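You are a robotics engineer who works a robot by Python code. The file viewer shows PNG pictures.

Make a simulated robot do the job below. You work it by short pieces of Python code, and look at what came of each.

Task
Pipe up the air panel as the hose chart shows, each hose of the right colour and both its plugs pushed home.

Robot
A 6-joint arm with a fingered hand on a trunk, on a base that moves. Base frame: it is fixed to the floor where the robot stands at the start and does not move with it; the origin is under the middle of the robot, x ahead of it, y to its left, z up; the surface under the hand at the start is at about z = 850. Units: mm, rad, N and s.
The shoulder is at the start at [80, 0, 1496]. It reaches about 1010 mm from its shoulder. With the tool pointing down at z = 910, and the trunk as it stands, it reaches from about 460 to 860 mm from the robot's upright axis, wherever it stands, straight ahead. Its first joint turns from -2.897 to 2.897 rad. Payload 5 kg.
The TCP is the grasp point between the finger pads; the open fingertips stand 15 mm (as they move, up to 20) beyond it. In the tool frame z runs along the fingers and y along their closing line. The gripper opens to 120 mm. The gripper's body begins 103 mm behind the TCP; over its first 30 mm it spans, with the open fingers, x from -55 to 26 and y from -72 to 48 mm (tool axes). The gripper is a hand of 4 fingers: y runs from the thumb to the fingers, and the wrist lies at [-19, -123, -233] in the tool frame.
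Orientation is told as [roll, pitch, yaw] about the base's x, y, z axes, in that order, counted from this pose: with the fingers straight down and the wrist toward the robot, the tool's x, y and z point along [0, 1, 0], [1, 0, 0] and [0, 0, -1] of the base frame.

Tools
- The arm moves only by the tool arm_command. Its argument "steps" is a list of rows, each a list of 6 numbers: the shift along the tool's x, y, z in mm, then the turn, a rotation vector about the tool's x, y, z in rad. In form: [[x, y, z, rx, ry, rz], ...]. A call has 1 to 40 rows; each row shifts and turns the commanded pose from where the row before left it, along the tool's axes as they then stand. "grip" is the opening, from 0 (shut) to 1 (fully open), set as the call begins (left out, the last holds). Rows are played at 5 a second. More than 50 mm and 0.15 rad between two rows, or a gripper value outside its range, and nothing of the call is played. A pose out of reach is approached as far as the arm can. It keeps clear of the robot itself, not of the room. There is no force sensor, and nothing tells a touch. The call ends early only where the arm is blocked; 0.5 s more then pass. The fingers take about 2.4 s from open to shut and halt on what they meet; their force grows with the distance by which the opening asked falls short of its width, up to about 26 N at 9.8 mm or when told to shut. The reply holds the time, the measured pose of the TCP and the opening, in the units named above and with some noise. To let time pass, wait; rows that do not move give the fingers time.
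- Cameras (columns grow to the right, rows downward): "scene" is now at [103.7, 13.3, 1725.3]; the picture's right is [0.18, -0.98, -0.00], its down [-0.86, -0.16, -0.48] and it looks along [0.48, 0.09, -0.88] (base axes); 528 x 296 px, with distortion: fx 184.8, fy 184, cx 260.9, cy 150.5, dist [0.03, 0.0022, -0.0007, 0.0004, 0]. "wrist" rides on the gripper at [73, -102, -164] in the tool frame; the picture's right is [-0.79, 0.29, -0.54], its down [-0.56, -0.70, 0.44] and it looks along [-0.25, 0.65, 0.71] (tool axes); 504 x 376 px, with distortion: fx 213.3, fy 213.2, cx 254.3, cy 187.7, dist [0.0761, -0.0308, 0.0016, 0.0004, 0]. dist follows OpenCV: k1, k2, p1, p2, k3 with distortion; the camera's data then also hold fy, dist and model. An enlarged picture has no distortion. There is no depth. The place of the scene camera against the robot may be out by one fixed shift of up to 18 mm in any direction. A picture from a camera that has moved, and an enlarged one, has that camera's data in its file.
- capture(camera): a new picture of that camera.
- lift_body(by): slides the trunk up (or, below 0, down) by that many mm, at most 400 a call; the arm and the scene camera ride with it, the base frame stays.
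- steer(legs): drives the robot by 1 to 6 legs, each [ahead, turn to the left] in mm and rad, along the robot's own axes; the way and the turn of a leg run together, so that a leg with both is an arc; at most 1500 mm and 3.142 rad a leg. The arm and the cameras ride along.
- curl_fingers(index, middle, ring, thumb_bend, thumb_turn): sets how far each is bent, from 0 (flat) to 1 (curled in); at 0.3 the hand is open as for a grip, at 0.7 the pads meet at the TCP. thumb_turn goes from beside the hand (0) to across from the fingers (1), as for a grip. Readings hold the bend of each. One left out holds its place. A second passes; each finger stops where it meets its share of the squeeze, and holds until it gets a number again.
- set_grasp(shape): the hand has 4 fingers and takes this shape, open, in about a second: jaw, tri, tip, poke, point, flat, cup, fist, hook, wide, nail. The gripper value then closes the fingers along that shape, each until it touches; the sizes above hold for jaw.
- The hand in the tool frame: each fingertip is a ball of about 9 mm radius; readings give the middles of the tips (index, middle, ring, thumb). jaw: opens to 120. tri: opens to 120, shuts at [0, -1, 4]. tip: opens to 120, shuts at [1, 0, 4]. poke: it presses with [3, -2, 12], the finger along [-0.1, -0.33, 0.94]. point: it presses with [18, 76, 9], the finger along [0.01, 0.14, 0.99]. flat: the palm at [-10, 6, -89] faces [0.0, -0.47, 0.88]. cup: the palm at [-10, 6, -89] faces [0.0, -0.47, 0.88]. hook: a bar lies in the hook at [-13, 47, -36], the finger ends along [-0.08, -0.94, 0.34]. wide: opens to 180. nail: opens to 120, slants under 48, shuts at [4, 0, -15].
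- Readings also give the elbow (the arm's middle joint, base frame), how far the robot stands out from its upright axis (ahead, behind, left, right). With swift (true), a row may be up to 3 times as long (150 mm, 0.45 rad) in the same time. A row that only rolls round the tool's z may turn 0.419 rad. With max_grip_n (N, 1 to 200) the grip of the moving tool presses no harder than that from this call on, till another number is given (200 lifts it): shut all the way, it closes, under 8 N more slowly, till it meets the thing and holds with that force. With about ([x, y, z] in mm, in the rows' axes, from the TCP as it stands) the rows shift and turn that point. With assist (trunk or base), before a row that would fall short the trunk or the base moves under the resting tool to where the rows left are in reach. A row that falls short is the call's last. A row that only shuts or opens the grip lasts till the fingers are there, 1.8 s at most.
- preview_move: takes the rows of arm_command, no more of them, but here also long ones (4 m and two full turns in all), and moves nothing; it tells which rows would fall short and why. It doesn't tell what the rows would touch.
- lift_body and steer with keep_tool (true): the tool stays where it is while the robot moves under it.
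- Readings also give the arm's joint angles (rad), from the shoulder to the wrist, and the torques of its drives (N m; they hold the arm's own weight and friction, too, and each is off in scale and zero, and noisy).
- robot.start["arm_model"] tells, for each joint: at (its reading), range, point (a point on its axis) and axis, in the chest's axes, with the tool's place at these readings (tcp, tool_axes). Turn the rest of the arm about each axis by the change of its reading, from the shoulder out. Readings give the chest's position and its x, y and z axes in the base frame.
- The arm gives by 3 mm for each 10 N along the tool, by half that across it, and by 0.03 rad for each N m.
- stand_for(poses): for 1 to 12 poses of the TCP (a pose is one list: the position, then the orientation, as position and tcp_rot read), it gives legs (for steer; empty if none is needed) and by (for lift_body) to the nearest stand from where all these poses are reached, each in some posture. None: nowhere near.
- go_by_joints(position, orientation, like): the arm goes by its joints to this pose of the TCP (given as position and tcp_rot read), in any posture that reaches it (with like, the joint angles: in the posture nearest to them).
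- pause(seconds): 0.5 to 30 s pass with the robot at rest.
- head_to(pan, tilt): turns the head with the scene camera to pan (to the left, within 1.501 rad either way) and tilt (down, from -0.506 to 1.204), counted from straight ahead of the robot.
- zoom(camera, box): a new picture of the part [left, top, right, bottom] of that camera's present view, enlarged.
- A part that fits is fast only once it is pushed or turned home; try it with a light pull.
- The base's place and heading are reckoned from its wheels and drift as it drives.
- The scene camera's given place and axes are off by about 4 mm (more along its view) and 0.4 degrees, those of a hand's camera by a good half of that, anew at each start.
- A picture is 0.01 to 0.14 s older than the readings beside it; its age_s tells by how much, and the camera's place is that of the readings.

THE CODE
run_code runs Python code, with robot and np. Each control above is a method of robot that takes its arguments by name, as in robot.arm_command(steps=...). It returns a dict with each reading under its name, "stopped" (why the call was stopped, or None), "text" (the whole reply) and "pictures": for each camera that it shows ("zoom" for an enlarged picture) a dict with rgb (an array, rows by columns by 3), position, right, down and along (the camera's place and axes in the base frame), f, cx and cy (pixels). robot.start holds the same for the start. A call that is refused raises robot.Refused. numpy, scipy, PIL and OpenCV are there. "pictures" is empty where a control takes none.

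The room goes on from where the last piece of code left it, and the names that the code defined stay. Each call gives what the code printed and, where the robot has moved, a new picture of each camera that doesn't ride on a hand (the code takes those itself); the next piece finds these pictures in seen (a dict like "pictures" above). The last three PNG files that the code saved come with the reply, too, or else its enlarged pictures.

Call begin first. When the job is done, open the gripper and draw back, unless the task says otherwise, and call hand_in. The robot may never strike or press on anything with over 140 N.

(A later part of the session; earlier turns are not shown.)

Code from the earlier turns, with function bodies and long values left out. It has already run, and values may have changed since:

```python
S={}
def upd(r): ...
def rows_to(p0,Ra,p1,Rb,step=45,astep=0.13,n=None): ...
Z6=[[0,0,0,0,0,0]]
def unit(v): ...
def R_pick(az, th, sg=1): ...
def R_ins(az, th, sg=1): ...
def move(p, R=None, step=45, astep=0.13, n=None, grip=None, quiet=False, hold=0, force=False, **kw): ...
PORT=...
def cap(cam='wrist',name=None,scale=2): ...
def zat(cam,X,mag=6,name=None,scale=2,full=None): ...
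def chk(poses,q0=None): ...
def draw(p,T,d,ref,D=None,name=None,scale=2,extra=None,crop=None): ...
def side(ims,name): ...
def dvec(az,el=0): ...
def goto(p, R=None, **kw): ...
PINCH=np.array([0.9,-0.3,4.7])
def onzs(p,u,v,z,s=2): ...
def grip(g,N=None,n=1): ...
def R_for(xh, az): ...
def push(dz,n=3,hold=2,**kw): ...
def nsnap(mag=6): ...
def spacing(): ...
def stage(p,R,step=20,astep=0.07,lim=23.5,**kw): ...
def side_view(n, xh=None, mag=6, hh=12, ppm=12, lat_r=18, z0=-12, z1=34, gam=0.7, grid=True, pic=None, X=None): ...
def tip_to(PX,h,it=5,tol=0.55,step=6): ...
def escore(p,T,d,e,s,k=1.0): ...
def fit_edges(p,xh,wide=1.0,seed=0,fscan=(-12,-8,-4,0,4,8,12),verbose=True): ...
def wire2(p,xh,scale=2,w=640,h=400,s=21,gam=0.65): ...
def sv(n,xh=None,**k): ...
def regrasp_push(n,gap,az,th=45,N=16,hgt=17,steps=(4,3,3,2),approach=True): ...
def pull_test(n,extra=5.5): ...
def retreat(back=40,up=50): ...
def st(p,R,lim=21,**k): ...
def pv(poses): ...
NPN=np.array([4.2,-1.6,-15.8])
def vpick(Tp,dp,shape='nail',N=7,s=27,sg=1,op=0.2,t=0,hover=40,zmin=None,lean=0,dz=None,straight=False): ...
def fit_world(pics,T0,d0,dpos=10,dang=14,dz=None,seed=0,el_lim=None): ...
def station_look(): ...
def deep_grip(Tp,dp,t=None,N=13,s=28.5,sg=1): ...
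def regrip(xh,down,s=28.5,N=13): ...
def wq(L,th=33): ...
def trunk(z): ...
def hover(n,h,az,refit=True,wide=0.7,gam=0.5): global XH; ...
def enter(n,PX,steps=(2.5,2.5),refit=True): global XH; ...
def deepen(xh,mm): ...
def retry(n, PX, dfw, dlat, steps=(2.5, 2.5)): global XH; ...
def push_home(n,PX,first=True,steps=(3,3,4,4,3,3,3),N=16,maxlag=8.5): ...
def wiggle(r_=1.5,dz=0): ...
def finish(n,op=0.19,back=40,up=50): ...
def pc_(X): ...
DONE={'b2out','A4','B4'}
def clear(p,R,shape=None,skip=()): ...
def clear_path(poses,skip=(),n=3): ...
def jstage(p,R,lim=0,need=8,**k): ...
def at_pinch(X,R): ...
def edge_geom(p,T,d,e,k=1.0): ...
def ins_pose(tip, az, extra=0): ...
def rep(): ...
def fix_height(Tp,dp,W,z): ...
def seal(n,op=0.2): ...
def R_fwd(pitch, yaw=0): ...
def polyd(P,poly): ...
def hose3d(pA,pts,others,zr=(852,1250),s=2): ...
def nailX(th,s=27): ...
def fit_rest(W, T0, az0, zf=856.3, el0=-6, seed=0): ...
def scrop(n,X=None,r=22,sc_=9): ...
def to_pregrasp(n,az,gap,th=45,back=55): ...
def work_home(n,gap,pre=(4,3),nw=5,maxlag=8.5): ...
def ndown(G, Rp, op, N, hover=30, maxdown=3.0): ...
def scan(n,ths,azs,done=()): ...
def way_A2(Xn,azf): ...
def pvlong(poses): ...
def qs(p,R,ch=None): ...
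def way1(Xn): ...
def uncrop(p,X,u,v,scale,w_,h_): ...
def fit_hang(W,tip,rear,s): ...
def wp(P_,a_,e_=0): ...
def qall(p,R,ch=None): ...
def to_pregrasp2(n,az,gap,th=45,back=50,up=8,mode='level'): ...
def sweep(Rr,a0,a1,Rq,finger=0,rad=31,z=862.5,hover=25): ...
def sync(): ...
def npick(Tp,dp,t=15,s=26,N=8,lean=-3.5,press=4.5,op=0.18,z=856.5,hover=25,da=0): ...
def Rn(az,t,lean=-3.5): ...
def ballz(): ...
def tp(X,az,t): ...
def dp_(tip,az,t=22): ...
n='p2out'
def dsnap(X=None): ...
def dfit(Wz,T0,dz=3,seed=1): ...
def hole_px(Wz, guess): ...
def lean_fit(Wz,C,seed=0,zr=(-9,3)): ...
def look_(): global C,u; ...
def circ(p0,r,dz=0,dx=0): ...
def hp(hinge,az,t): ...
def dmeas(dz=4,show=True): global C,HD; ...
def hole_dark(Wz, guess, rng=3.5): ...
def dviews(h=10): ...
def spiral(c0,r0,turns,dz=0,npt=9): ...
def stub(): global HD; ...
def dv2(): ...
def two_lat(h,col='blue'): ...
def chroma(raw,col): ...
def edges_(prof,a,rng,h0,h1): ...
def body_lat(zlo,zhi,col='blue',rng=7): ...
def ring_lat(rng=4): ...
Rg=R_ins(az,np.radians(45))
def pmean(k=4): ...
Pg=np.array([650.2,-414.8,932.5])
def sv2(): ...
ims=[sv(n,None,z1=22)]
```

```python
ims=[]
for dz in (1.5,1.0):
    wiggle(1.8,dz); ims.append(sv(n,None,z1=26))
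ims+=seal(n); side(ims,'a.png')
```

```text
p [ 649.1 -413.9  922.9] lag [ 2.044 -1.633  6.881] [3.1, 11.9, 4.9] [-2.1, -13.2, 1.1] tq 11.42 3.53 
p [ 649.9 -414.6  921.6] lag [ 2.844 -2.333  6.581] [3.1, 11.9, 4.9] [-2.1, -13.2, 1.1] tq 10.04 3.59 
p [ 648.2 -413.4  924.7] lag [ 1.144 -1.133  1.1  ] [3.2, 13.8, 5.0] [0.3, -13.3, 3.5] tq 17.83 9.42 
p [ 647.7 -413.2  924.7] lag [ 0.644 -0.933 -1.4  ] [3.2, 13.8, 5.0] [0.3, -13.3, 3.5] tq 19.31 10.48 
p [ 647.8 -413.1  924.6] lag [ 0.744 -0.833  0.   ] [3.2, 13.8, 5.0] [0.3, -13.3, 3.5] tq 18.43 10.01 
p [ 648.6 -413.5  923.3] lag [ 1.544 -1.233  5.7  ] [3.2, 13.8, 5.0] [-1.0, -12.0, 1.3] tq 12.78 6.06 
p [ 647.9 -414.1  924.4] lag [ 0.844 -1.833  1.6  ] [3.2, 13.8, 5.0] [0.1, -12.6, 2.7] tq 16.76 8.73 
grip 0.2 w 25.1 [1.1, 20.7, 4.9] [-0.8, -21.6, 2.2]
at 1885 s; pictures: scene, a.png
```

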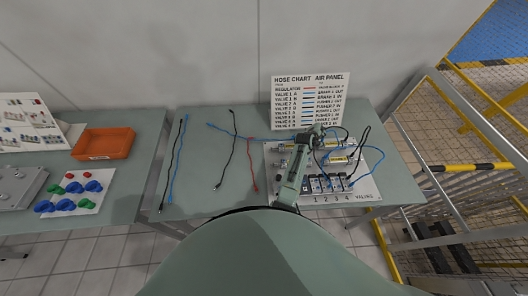

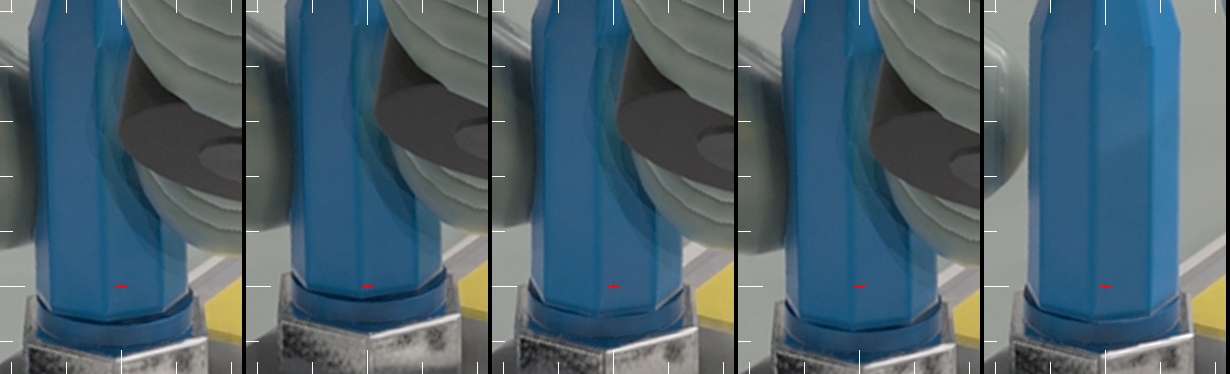

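```python
retreat(40,70); print(DONE)
def scan_tip(n,done,ths=(45,55),azs=(-20,-35,-50,-65,-78,-90,-102,-115,-130)):
    old=set(DONE); DONE.update(done)
    for th_ in ths:
        row=[]
        for az_ in azs:
            R_=R_ins(np.radians(az_),np.radians(th_)); p_=PORT[n]+[0,0,14]-R_@PINCH; c=clear(p_,R_,shape='tip',skip=(n,))[0]; row.append('%d:%.0f %s'%(az_,c[0],c[1].replace('port ','')))
        print(n,done,th_,' | '.join(row))
    DONE.clear(); DONE.update(old)
scan_tip('A3',()); scan_tip('A3',('B3',)); scan_tip('B3',()); scan_tip('B3',('A3',)); scan_tip('p1out',('p1in',)); scan_tip('b1out',('p1in','p1out','b1in')); scan_tip('A1',('B1',)); scan_tip('B1',('A1',)); scan_tip('P',('A1','B1'))
move(S['pc']+[-60,120,40],step=30,quiet=True)
Z=zat('scene',np.array([650,-120,900.]),2.2,'z.png',2.6)
```

```text
at [ 650.1 -367.7 1038.7] err [-0.75  -1.267 -0.033] [-0.001 -0.003 -0.001] w 24.9 margin 0.92
{'A2', 'A4', 'p2in', 'B2', 'B4', 'b2out', 'b2in', 'p2out'}
A3 () 45 -20:-2 A2 | -35:-6 A2 | -50:-4 A2 | -65:-3 B2 | -78:-6 B2 | -90:-2 B2 | -102:9 B2 | -115:10 valves | -130:4 A2
A3 () 55 -20:-2 A2 | -35:-0 A2 | -50:1 A2 | -65:0 B2 | -78:0 B2 | -90:5 B2 | -102:10 valves | -115:10 valves | -130:8 A2
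A3 ('B3',) 45 -20:-2 A2 | -35:-6 A2 | -50:-4 A2 | -65:-3 B2 | -78:-6 B2 | -90:-2 B2 | -102:-8 B3 | -115:-10 B3 | -130:-9 B3
A3 ('B3',) 55 -20:-2 A2 | -35:-0 A2 | -50:1 A2 | -65:0 B2 | -78:0 B2 | -90:-3 B3 | -102:-10 B3 | -115:-10 B3 | -130:-7 B3
B3 () 45 -20:-2 B2 | -35:-5 B2 | -50:-4 B2 | -65:7 B2 | -78:10 valves | -90:10 valves | -102:10 valves | -115:10 valves | -130:4 B2
B3 () 55 -20:-2 B2 | -35:0 B2 | -50:2 B2 | -65:10 valves | -78:10 valves | -90:10 valves | -102:10 valves | -115:10 valves | -130:8 B2
B3 ('A3',) 45 -20:-2 B2 | -35:-5 B2 | -50:-10 A3 | -65:-10 A3 | -78:-8 A3 | -90:-1 A3 | -102:6 A3 | -115:8 A3 | -130:4 B2
B3 ('A3',) 55 -20:-2 B2 | -35:0 B2 | -50:-6 A3 | -65:-7 A3 | -78:-7 A3 | -90:-3 A3 | -102:3 A3 | -115:7 A3 | -130:8 B2
p1out ('p1in',) 45 -20:10 p1 | -35:10 p1 | -50:10 p1 | -65:10 p1 | -78:11 p1 | -90:11 p1 | -102:11 p1 | -115:11 p1 | -130:10 p1
p1out ('p1in',) 55 -20:11 p1 | -35:11 p1 | -50:11 p1 | -65:11 p1 | -78:11 p1 | -90:11 p1 | -102:11 p1 | -115:11 p1 | -130:11 p1
b1out ('p1in', 'p1out', 'b1in') 45 -20:10 b1 | -35:10 b1 | -50:10 b1 | -65:10 b1 | -78:11 b1 | -90:11 b1 | -102:11 b1 | -115:11 b1 | -130:10 b1
b1out ('p1in', 'p1out', 'b1in') 55 -20:11 b1 | -35:11 b1 | -50:11 b1 | -65:11 b1 | -78:11 b1 | -90:11 b1 | -102:11 b1 | -115:11 b1 | -130:11 b1
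A1 ('B1',) 45 -20:11 valves | -35:11 valves | -50:11 valves | -65:10 B1 | -78:6 B1 | -90:-1 B1 | -102:-8 B1 | -115:-10 B1 | -130:-9 B1
A1 ('B1',) 55 -20:11 valves | -35:11 valves | -50:11 valves | -65:10 B1 | -78:4 B1 | -90:-3 B1 | -102:-10 B1 | -115:-10 B1 | -130:-7 B1
B1 ('A1',) 45 -20:7 A1 | -35:-2 A1 | -50:-10 A1 | -65:-10 A1 | -78:-8 A1 | -90:-1 A1 | -102:6 A1 | -115:8 A1 | -130:10 A1
B1 ('A1',) 55 -20:10 A1 | -35:2 A1 | -50:-6 A1 | -65:-8 A1 | -78:-7 A1 | -90:-3 A1 | -102:3 A1 | -115:7 A1 | -130:10 A1
P ('A1', 'B1') 45 -20:11 valves | -35:11 valves | -50:11 valves | -65:11 valves | -78:11 valves | -90:11 valves | -102:11 valves | -115:11 valves | -130:11 valves
P ('A1', 'B1') 55 -20:11 valves | -35:11 valves | -50:11 valves | -65:11 valves | -78:11 valves | -90:11 valves | -102:11 valves | -115:11 valves | -130:11 valves
at 1889 s; pictures: scene, z.png
```

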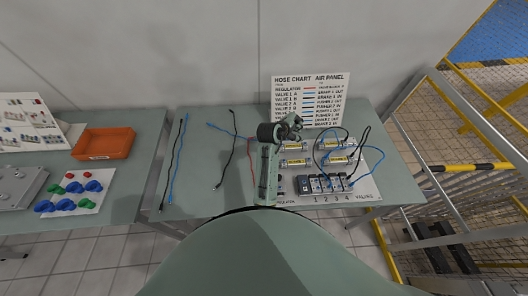

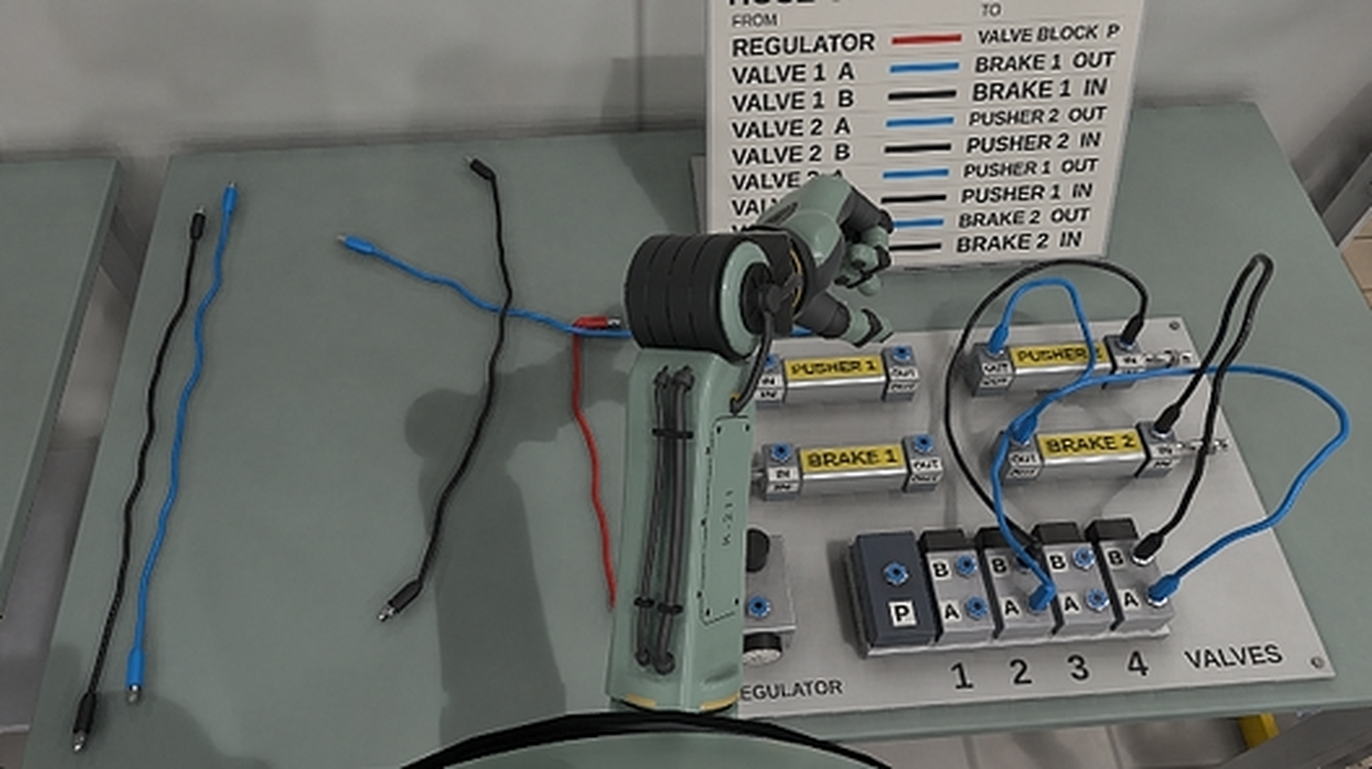

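```python
print([onzs(Z,u,v,853,2.6).round() for u,v in [(578,400),(590,440),(597,470),(600,510),(610,580)]])
jstage(*at_pinch([600,-40,980],Rn(28,8))); upd(robot.set_grasp(shape='nail')); grip(0.13,8,0)
move(*at_pinch([570,-60,930],Rn(28,8)),step=20,hold=2,quiet=True); W=cap('wrist','w.png',2)
```

```text
[array([679., -16., 853.]), array([632., -22., 853.]), array([598., -25., 853.]), array([556., -23., 853.]), array([486., -24., 853.])]
jpath n 16 low 969 tcp box [ 593. -233.  984.] [ 602.  -41. 1070.] hand xmax 645 margin 0.39
clearance (107.2, 'b1rod', 3)
at [599.4 -43.4 980.8] spacing 42.4
grip 0.13 w 16.3 [4.8, 14.8, -16.1] [2.6, -17.4, -17.4]
at 1898 s; pictures: scene, w.png
```

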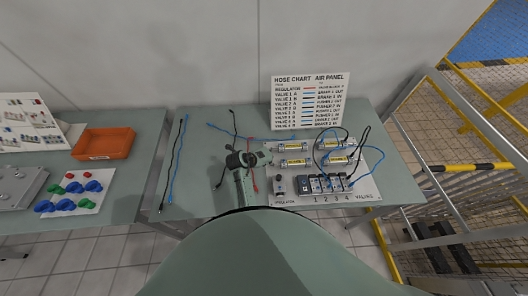

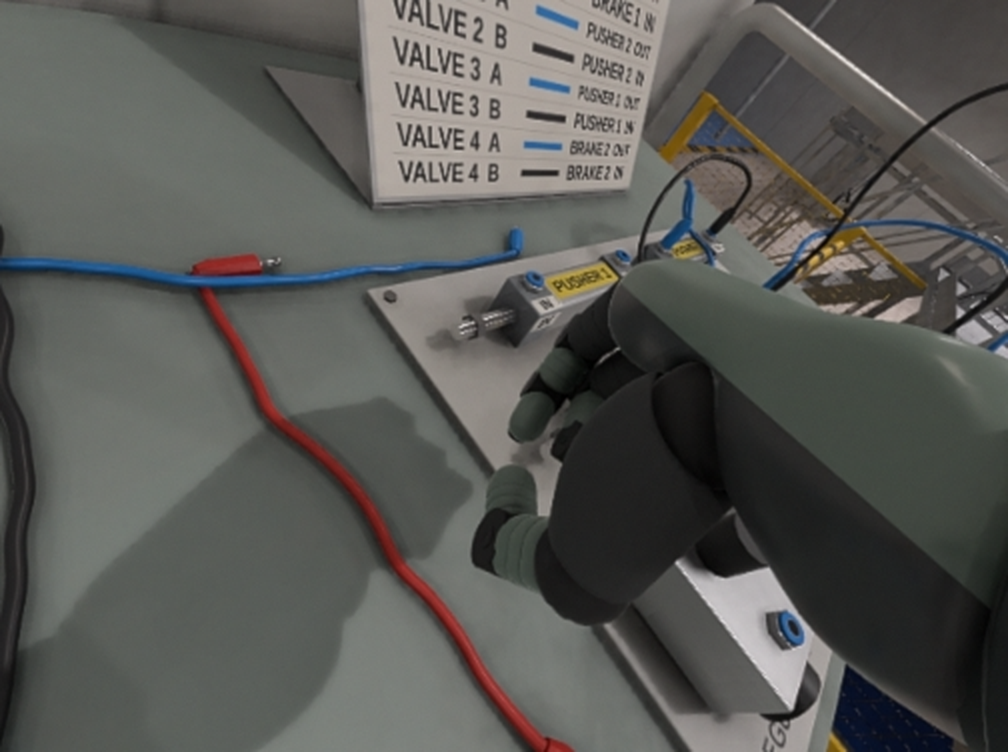

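```python
A_=onzs(W,290,430,853,2); B_=onzs(W,335,467,853,2); G=onzs(W,312,447,853,2); azr=np.degrees(np.arctan2(*(A_-B_)[[1,0]])); print(G,azr)
Rr_=Rn(max(azr,22),6); ndown(np.r_[G[:2],859.0],Rr_,0.13,9)
if spacing()>16.5:
    stage(*at_pinch(G+[0,0,25],Rr_),step=6,lim=16); stage(*at_pinch([575,0,885],Rn(25,6)),step=8,lim=16,hold=1)
W=cap('wrist','w.png',2); Z=zat('scene',np.array([650,0,860.]),3,'z.png',2)
```

```text
[643.4   -18.017 853.   ] 13.937592581359512
grip 0.13 w 14.3 [4.7, 17.0, -13.7] [2.6, -17.4, -17.4]
servo left [ 0.006 -0.443 -0.726] [-0.002 -0.004  0.004] its 2
down [-0.206  2.243  0.926] lag 2.0 (free -0.3) tips z [859.075 859.951]
grip 0 w 0.0 [5.5, 6.3, -13.9] [2.2, -12.3, -16.2]
spacing 19.0
at [642.2 -22.7 862.1] spacing 19.6 [6.6, 6.9, -14.1] [2.8, -12.2, -16.6]
at [571.3  -5.5 870.5] spacing 19.6 [6.6, 6.9, -14.1] [2.8, -12.2, -16.6]
at 1914 s; pictures: scene, w.png, z.png
```

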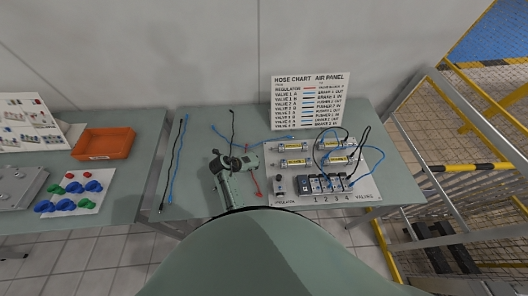

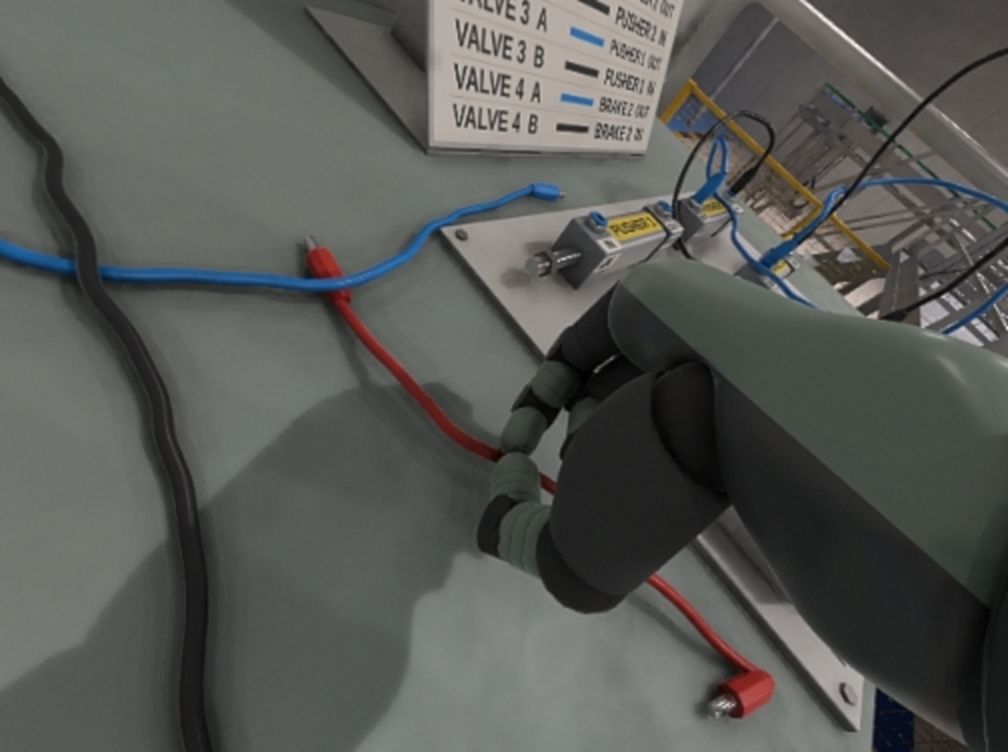

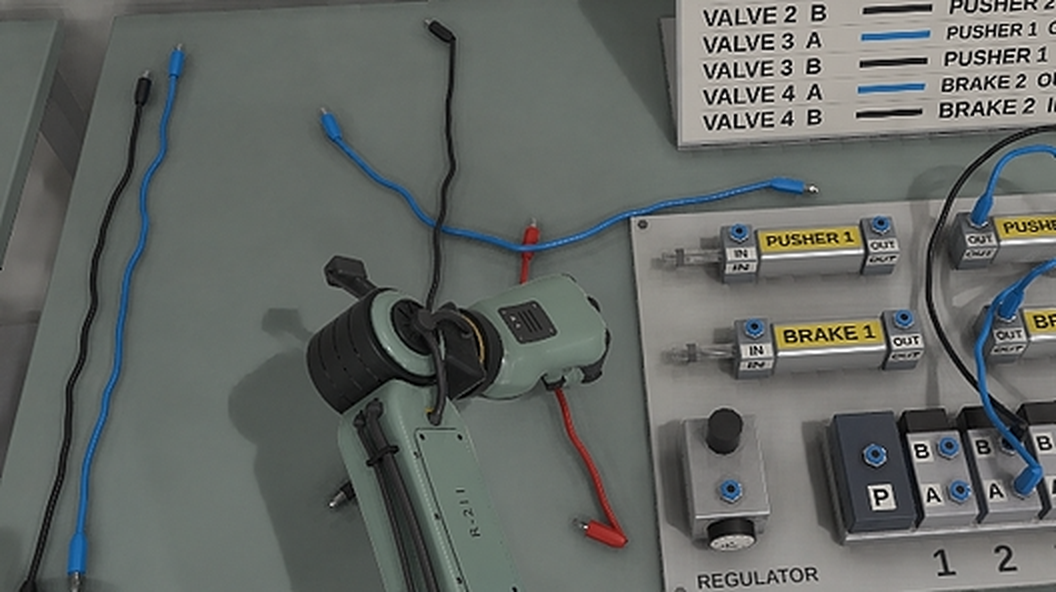

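```python
stage(*at_pinch([555,5,935],Rn(25,6)),step=8,lim=16); stage(*at_pinch([545,10,990],Rn(25,6)),step=8,lim=16,hold=2)
W=cap('wrist','w.png',2); Z=zat('scene',np.array([650,0,860.]),3,'z.png',2)
```

```text
at [552.3  -0.1 919.5] spacing 19.6 [6.6, 6.9, -14.1] [2.8, -12.2, -16.6]
at [543.9   6.5 974.6] spacing 19.6 [6.6, 6.9, -14.1] [2.8, -12.2, -16.6]
at 1919 s; pictures: scene, w.png, z.png
```

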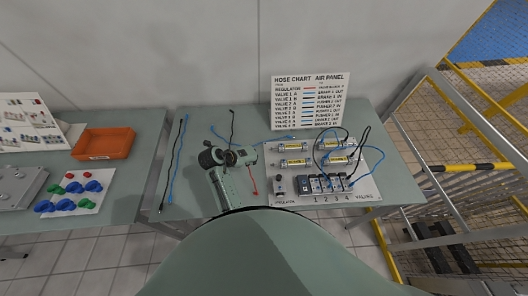

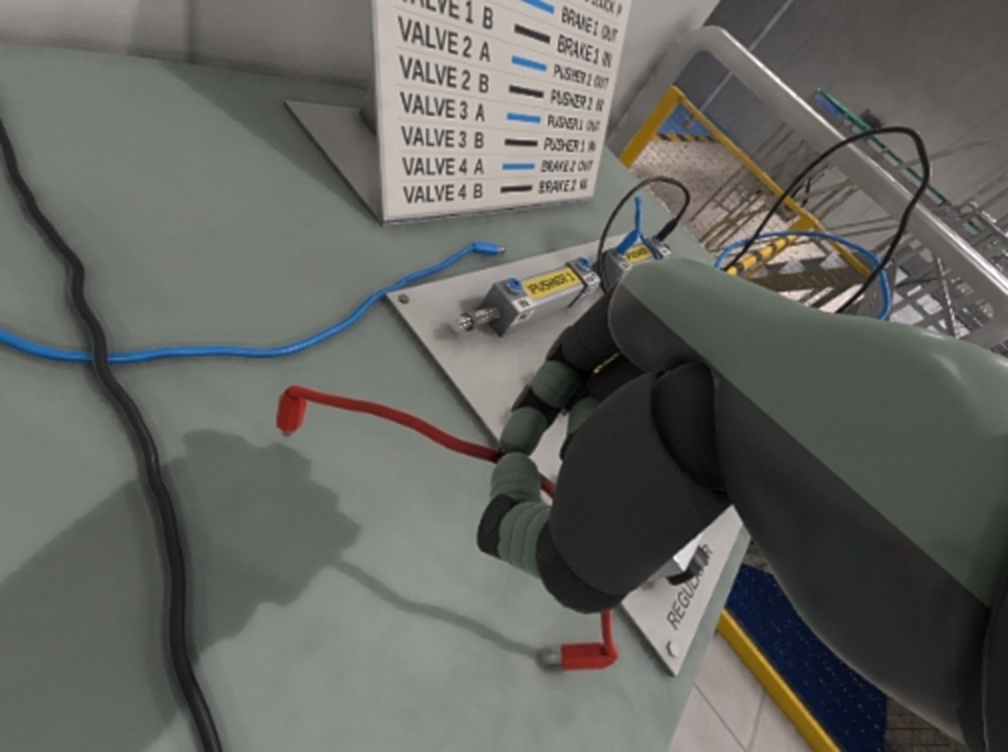

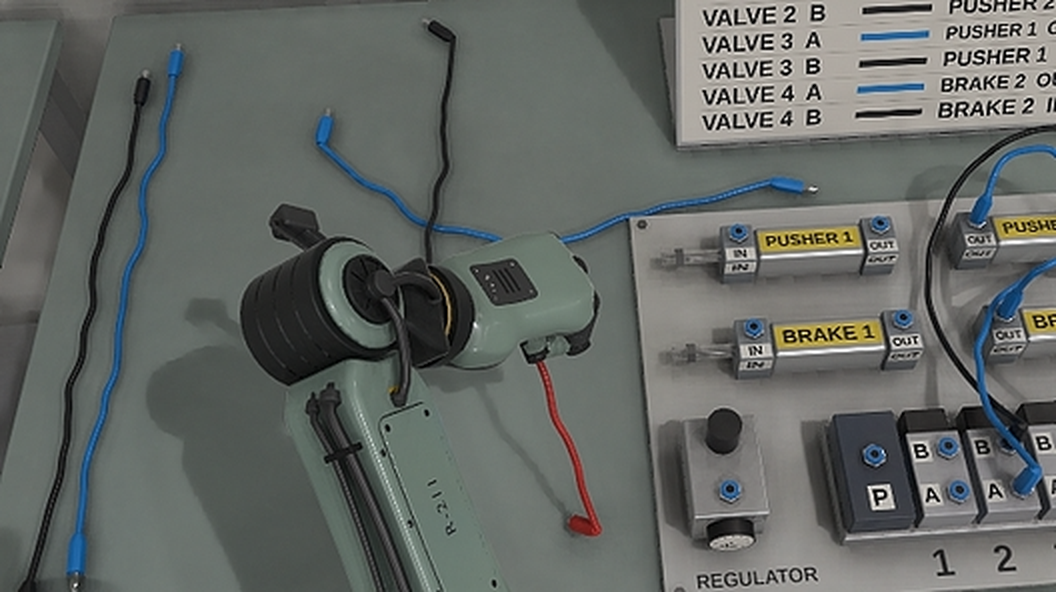

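```python
for X,az_ in [([552,5,930],28),([540,-2,895],28),([532,-8,863],28)]: stage(*at_pinch(X,Rn(az_,6)),step=7,lim=16)
grip(0.16,9,0); move(S['pc']+[0,0,50],step=15,quiet=True)
move(*at_pinch([590,-20,925],Rn(35,12)),step=20,hold=2,quiet=True); W=cap('wrist','w.png',2); Z=zat('scene',np.array([600,0,860.]),3,'z.png',2)
```

```text
at [550.5   0.3 915. ] spacing 20.3 [6.6, 6.9, -14.1] [3.0, -12.8, -17.3]
at [539.5  -6.8 879. ] spacing 20.3 [6.6, 6.9, -14.1] [3.0, -12.8, -17.3]
at [529.8 -12.8 847.8] spacing 20.3 [6.6, 6.9, -14.1] [3.0, -12.8, -17.3]
grip 0.16 w 20.0 [4.7, 19.1, -14.6] [3.0, -20.0, -17.4]
at 1930 s; pictures: scene, w.png, z.png
```

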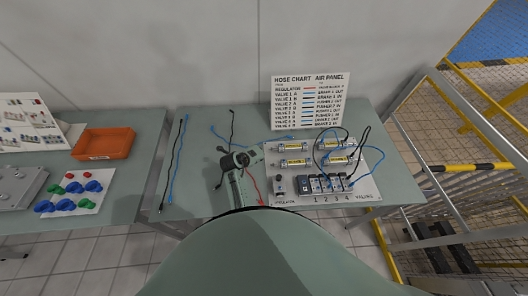

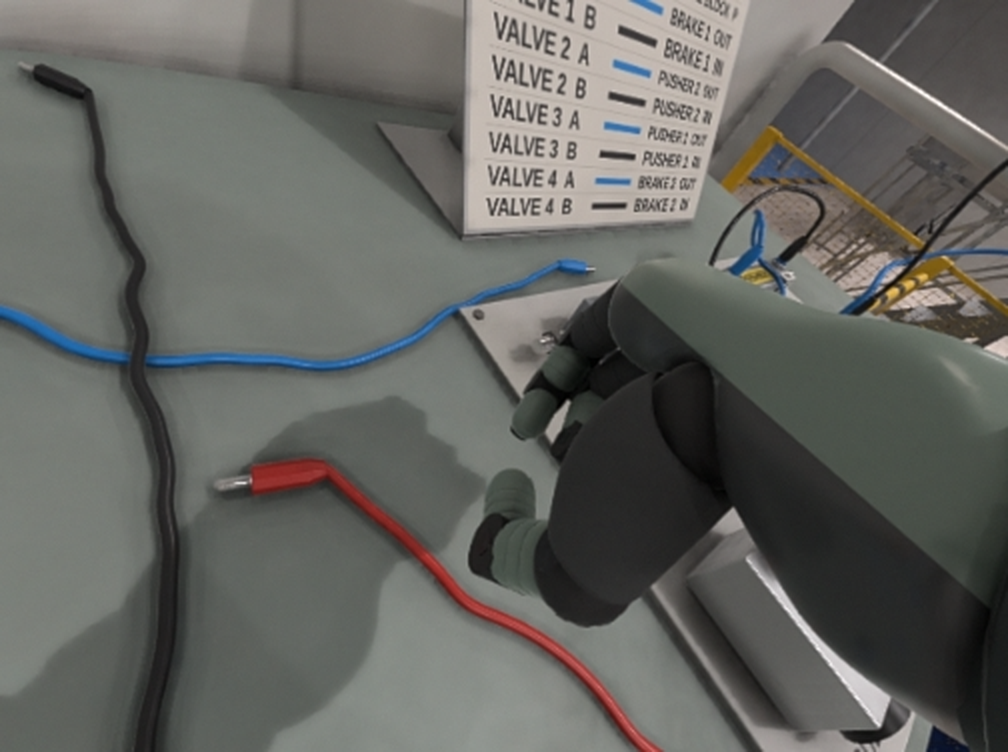

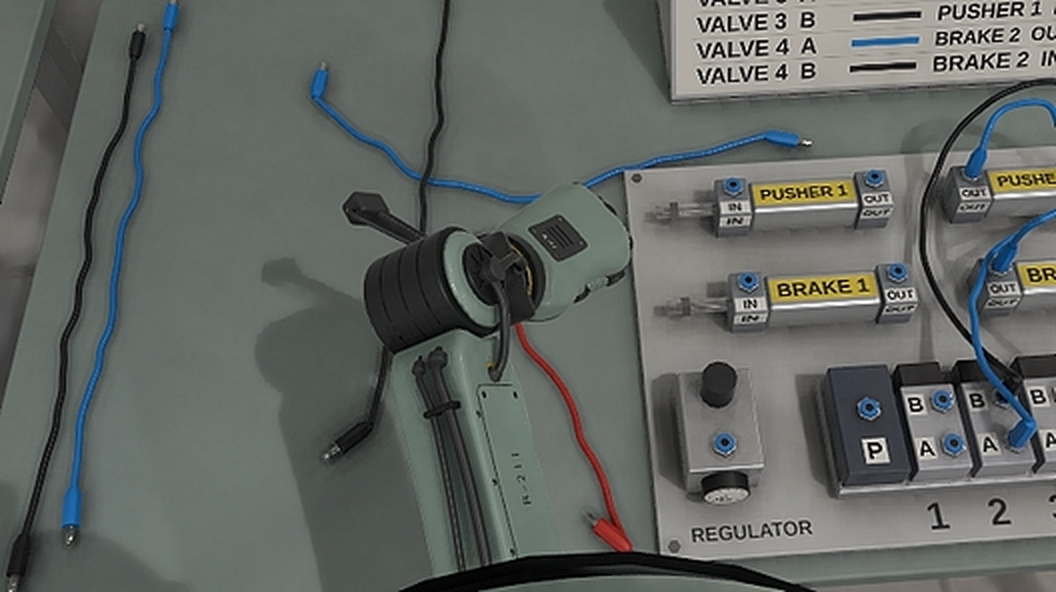

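```python
def hpick(Hg,Hb,back=20,t=16,N=11,da=0,lean=-3.5,zt=859.0):
    dh=unit(np.r_[(Hg-Hb)[:2],0]); azh=np.degrees(np.arctan2(dh[1],dh[0])); G=Hg-dh*back; Rp=Rn(azh+da,t,lean); print('pinch',G.round(1),'az %.0f'%azh)
    if not pv([(G-Rp@NPN+[0,0,35],Rp),(G-Rp@NPN,Rp)]): raise RuntimeError('reach')
    ndown(np.r_[G[:2],zt],Rp,0.13,N); a=nsnap(4)
    if spacing()>16:
        move(S['pc']+[0,0,15],step=5,quiet=True); move(S['pc']+[0,0,50],step=10,hold=3,quiet=True)
    print('lifted, spacing %.1f'%spacing()); return azh+da,[draw(x,None,None,None,scale=1.3) for x in (a,nsnap(3))]
Hg=onzs(W,329,468,856.5,2); Hb=onzs(W,365,505,855,2); print(Hg,Hb)
azh,ims=hpick(Hg,Hb,back=21,da=3); side(ims,'a.png')
```

```text
[647.52   32.996 856.5  ] [621.388  26.186 855.   ]
pinch [627.2  27.7 856.5] az 15
grip 0.13 w 15.4 [5.2, 16.9, -14.7] [3.7, -19.2, -16.3]
servo left [-0.757  1.145 -0.623] [ 0.001  0.004 -0.005] its 2
down [0.557 1.155 3.023] lag 4.2 (free 0.8) tips z [861.588 861.794]
grip 0 w 0.0 [5.5, 7.4, -14.3] [3.6, -11.8, -17.3]
spacing 19.5
lifted, spacing 18.5
at 1946 s; pictures: scene, a.png
```

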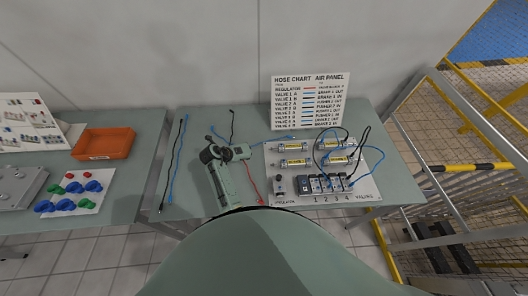

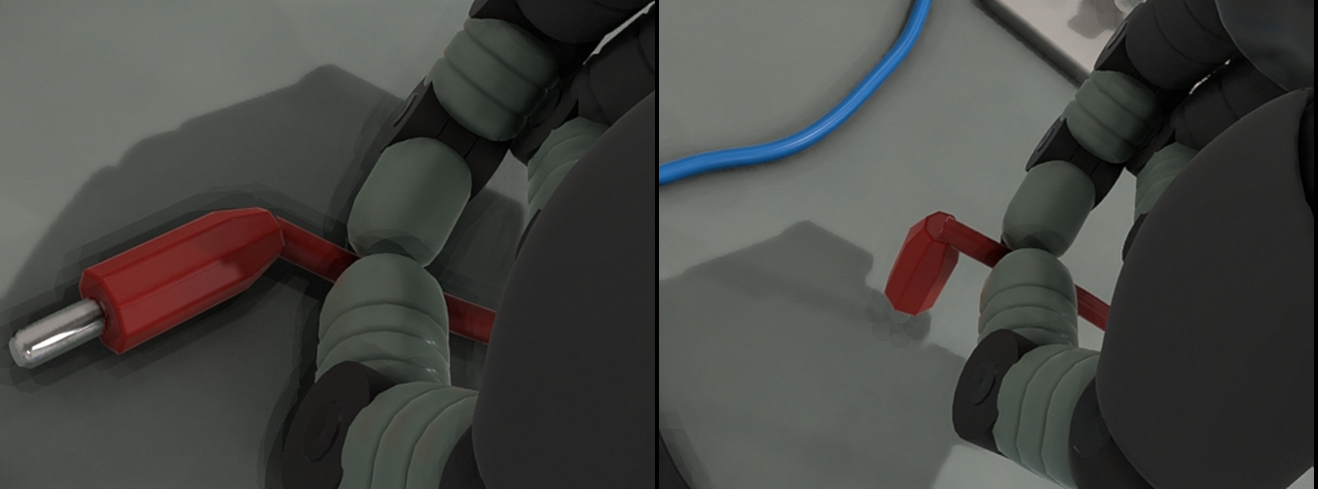

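```python
Wz=nsnap(4); ft=np.array(S['r']['fingertips']); pinT=(ft[0]+ft[3])/2; H0=S['p']+S['R']@(pinT+[21,0,9])
T,d,ims_=fit_world([Wz],H0-[0,0,46],dvec(0,np.radians(-89.0)),dpos=10,dz=8,dang=179,el_lim=4,seed=1); HD=S['R'].T@(T-d*46-S['p']); print('hinge',HD,'rel',HD-pinT); side(ims_,'a.png')
def pvq(poses):
    rows=[];p0,Ra=S['pc'],S['Rc']
    for p,R in poses: rows+=rows_to(p0,Ra,np.array(p,float),R,140,0.44); p0,Ra=np.array(p,float),R
    return robot.preview_move(steps=rows[:40])['text'].startswith('every row')
def RI(az,th): return R_ins(np.radians(az),np.radians(th))
via=[(np.array([600,40,1000.]),R_pick(np.radians(70),0.1)),(np.array([580,-60,1030.]),RI(-110,30))]
for n_ in ('P','reg','A1','B1','A3','B3'):
    for nm,th_,hh in (('stub',14,58),('tip',45,20),('tip',55,20)):
        row=[]
        for az_ in (-20,-35,-50,-65,-80,-95,-110,-125):
            R_=RI(az_,th_); p_=PORT[n_]+[0,0,hh]-R_@(NPN if nm=='stub' else PINCH)
            ok=pvq(via+[(PORT[n_]+[110,-20,100],RI(-110,th_)),(PORT[n_]+[110,-40,100],R_),(p_+[0,0,30],R_),(p_,R_)])
            row.append('%d:%s'%(az_,'ok' if ok else '--'))
        print(n_,nm,th_,' '.join(row))
print(S['r']['chest position'])
```

```text
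T [646.196  33.523 869.041] az 96.0 el -89.3 score 106.7 shift []
hinge [21.275  0.021 -3.549] rel [16.925  2.971 11.251]
P stub 14 -20:ok -35:ok -50:-- -65:-- -80:-- -95:-- -110:ok -125:ok
P tip 45 -20:ok -35:ok -50:ok -65:-- -80:-- -95:-- -110:ok -125:ok
P tip 55 -20:ok -35:ok -50:ok -65:ok -80:ok -95:ok -110:ok -125:ok
reg stub 14 -20:-- -35:-- -50:-- -65:-- -80:-- -95:-- -110:ok -125:ok
reg tip 45 -20:ok -35:-- -50:-- -65:-- -80:-- -95:-- -110:ok -125:ok
reg tip 55 -20:ok -35:-- -50:-- -65:-- -80:-- -95:-- -110:ok -125:ok
A1 stub 14 -20:ok -35:ok -50:ok -65:-- -80:-- -95:-- -110:ok -125:ok
A1 tip 45 -20:ok -35:ok -50:ok -65:ok -80:ok -95:-- -110:ok -125:ok
A1 tip 55 -20:ok -35:ok -50:ok -65:ok -80:ok -95:ok -110:ok -125:ok
B1 stub 14 -20:ok -35:ok -50:ok -65:ok -80:-- -95:ok -110:ok -125:ok
B1 tip 45 -20:ok -35:ok -50:ok -65:ok -80:ok -95:ok -110:ok -125:ok
B1 tip 55 -20:ok -35:ok -50:ok -65:ok -80:ok -95:ok -110:ok -125:ok
A3 stub 14 -20:-- -35:ok -50:ok -65:ok -80:ok -95:ok -110:ok -125:ok
A3 tip 45 -20:ok -35:ok -50:ok -65:ok -80:ok -95:ok -110:ok -125:ok
A3 tip 55 -20:ok -35:ok -50:ok -65:ok -80:ok -95:ok -110:ok -125:ok
B3 stub 14 -20:-- -35:ok -50:ok -65:ok -80:ok -95:ok -110:ok -125:ok
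B3 tip 45 -20:ok -35:ok -50:ok -65:ok -80:ok -95:ok -110:ok -125:ok
B3 tip 55 -20:ok -35:ok -50:ok -65:ok -80:ok -95:ok -110:ok -125:ok
[-0.4, -0.3, 1483.7]
at 1946 s; pictures: scene, a.png
```

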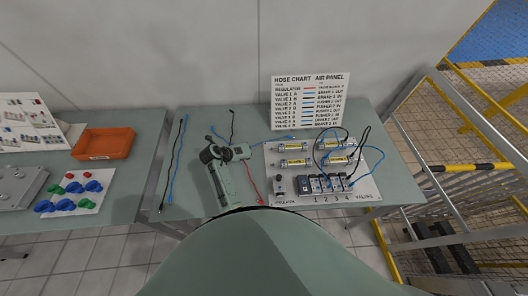

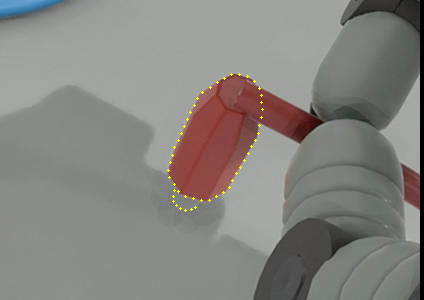

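```python
P=[at_pinch([590,40,1020],Rn(25,16)),at_pinch([540,85,1160],Rn(40,24))]
print(chk(P)[0],pv(P))
for p,R in P: stage(p,R,step=14,astep=0.05,lim=16)
upd(robot.arm_command(steps=Z6*5)); Z=zat('scene',np.array([520,30,920.]),3,'z.png',2); W=cap('wrist','w.png',2)
```

```text
0.14181291428146348 True
at [ 592.5   35.8 1002.7] spacing 18.5 [5.1, 5.9, -12.3] [3.6, -11.8, -17.3]
at [ 542.3   83.6 1143. ] spacing 18.5 [5.1, 5.9, -12.3] [3.6, -11.8, -17.3]
at 1952 s; pictures: scene, z.png, w.png
```

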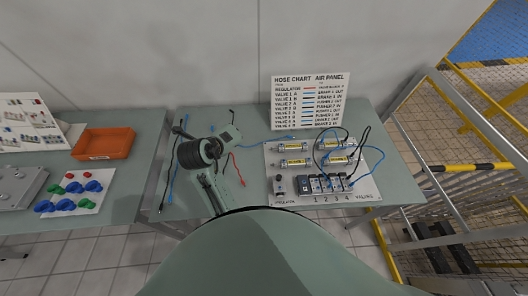

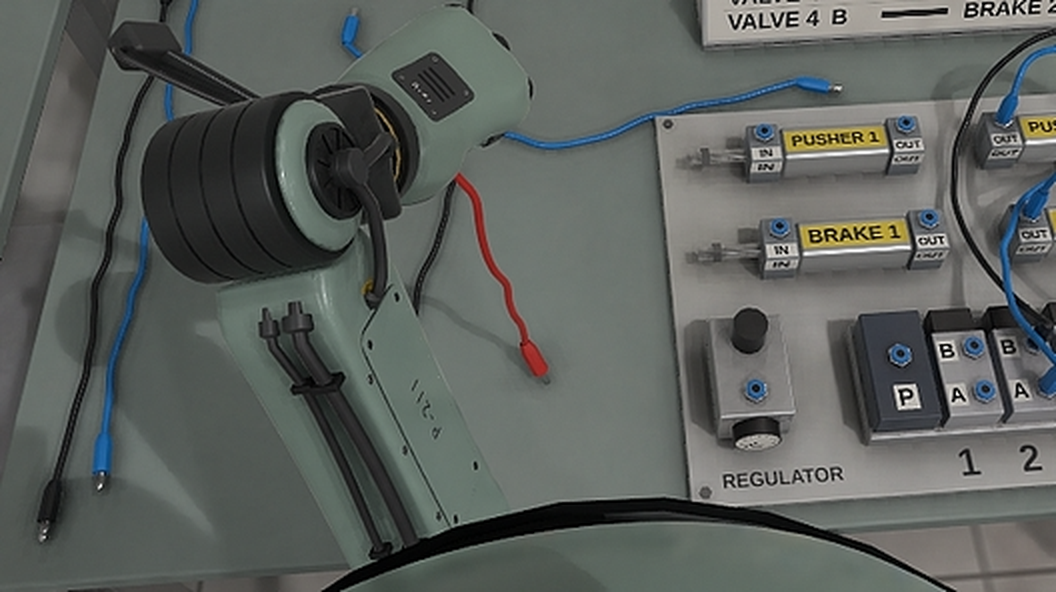

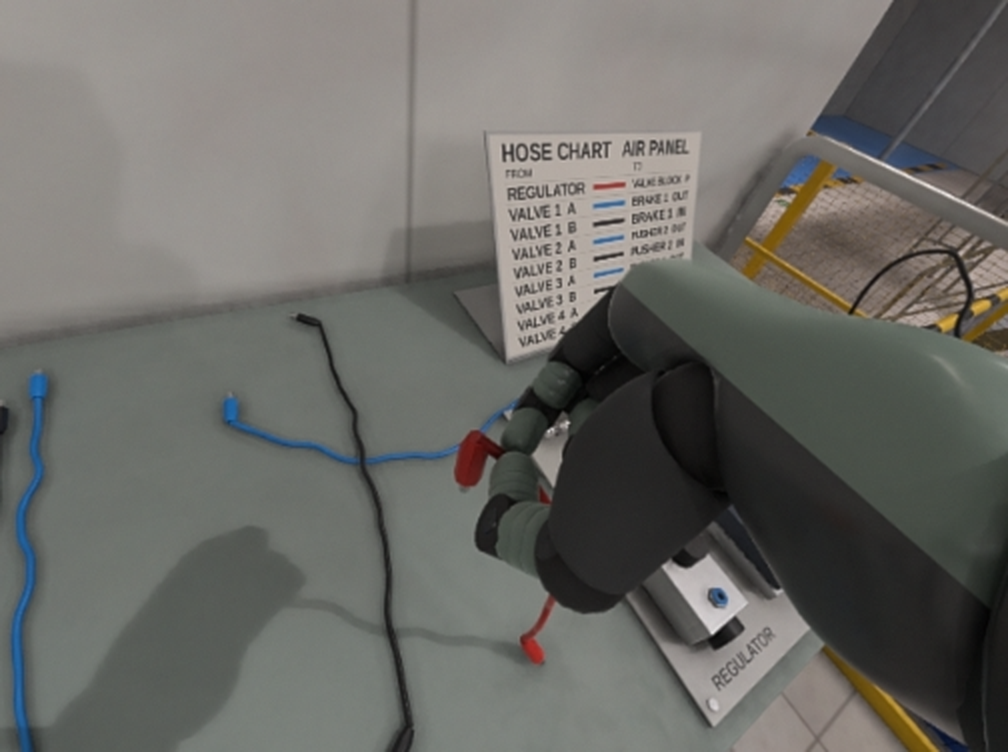

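```python
def stubm(show=True,dpos=14):
    global HD
    Wz=nsnap(4); ft=np.array(S['r']['fingertips']); pinT=(ft[0]+ft[3])/2
    T,d,ims_=fit_world([Wz],S['p']+S['R']@HD-[0,0,46],dvec(0,np.radians(-89.0)),dpos=dpos,dz=dpos,dang=179,el_lim=4,seed=1); HD=S['R'].T@(T-d*46-S['p'])
    v=HD-pinT-([0,0,5.5] if S['r']['shape']=='nail' else 0); print('hinge rel pinch',HD-pinT,'len %.1f theta %.0f yaw %.0f'%(np.linalg.norm(v),np.degrees(np.arctan2(v[2],v[0])),np.degrees(np.arcsin(v[1]/np.linalg.norm(v)))),'spacing %.1f'%spacing()); S['stubv']=unit(v)
    return draw(Wz,None,None,None,scale=1.1,extra=[T-d*46,T])
ims=[stubm()]
for p,R in [at_pinch([590,30,1070],Rn(55,20)),at_pinch([630,-50,1000],Rn(65,10))]: stage(p,R,step=14,astep=0.05,lim=16,hold=2)
ims.append(stubm()); side(ims,'a.png'); Z=zat('scene',np.array([520,-30,920.]),3,'z.png',2)
```

```text
T [ 553.912   96.532 1113.945] az 129.8 el -89.4 score 107.2 shift []
hinge rel pinch [17.107  0.332  6.772] len 17.2 theta 4 yaw 1 spacing 18.5
at [ 593.2   28.  1055.7] spacing 18.5 [5.1, 5.9, -12.3] [3.6, -11.8, -17.3]
at [631.5 -53.  986.1] spacing 18.5 [5.1, 5.9, -12.3] [3.6, -11.8, -17.3]
T [639.365 -33.419 947.725] az 148.7 el -88.0 score 105.8 shift []
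hinge rel pinch [17.535  3.579 10.916] len 18.7 theta 17 yaw 11 spacing 18.5
at 1957 s; pictures: scene, a.png, z.png
```

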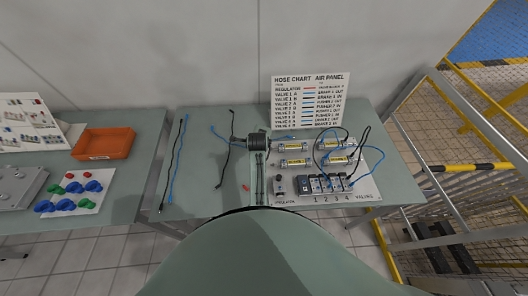

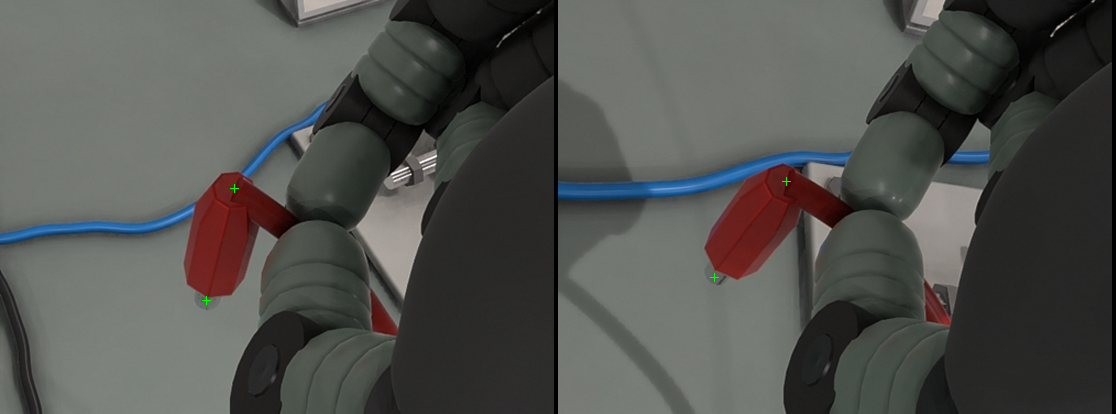

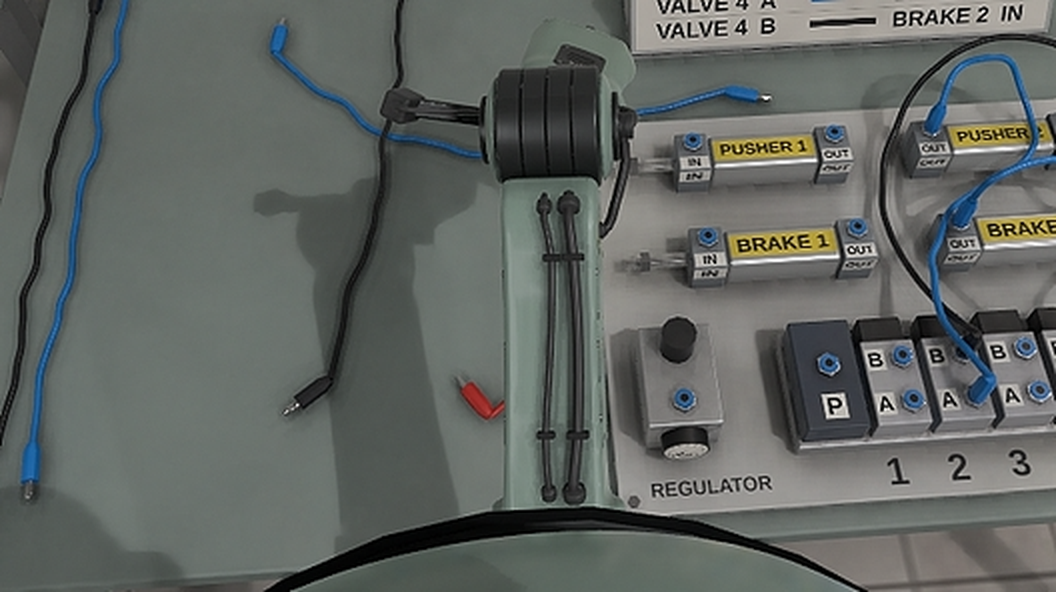

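```python
def R_stub(az):
    v=S['stubv']; return R_for(np.r_[0,0,0,np.arctan2(v[2],v[0]),np.arcsin(v[1]),0],np.radians(az))
def at_hinge(X,R): return np.array(X,float)-R@HD,R
Rs=R_stub(-115); P=[at_hinge([600,-120,1010],Rs)]
print(clear_path(P),chk(P)[0],pv(P))
for p,R in P: stage(p,R,step=12,astep=0.05,lim=16,hold=3)
ims=[stubm()]; side(ims,'a.png'); Z=zat('scene',np.array([520,-80,950.]),3,'z.png',2); W=cap('wrist','w.png',2)
```

```text
(115.9, 'p1rod', 1) 0.3447326053091382 True
at [ 599.  -129.9 1029.5] spacing 18.3 [4.2, 6.3, -14.4] [3.6, -11.8, -17.3]
T [ 604.865 -111.847  966.044] az -68.7 el -89.5 score 141.2 shift []
hinge rel pinch [18.519  3.522  2.71 ] len 19.1 theta -9 yaw 11 spacing 18.3
at 1964 s; pictures: scene, a.png, z.png, w.png
```

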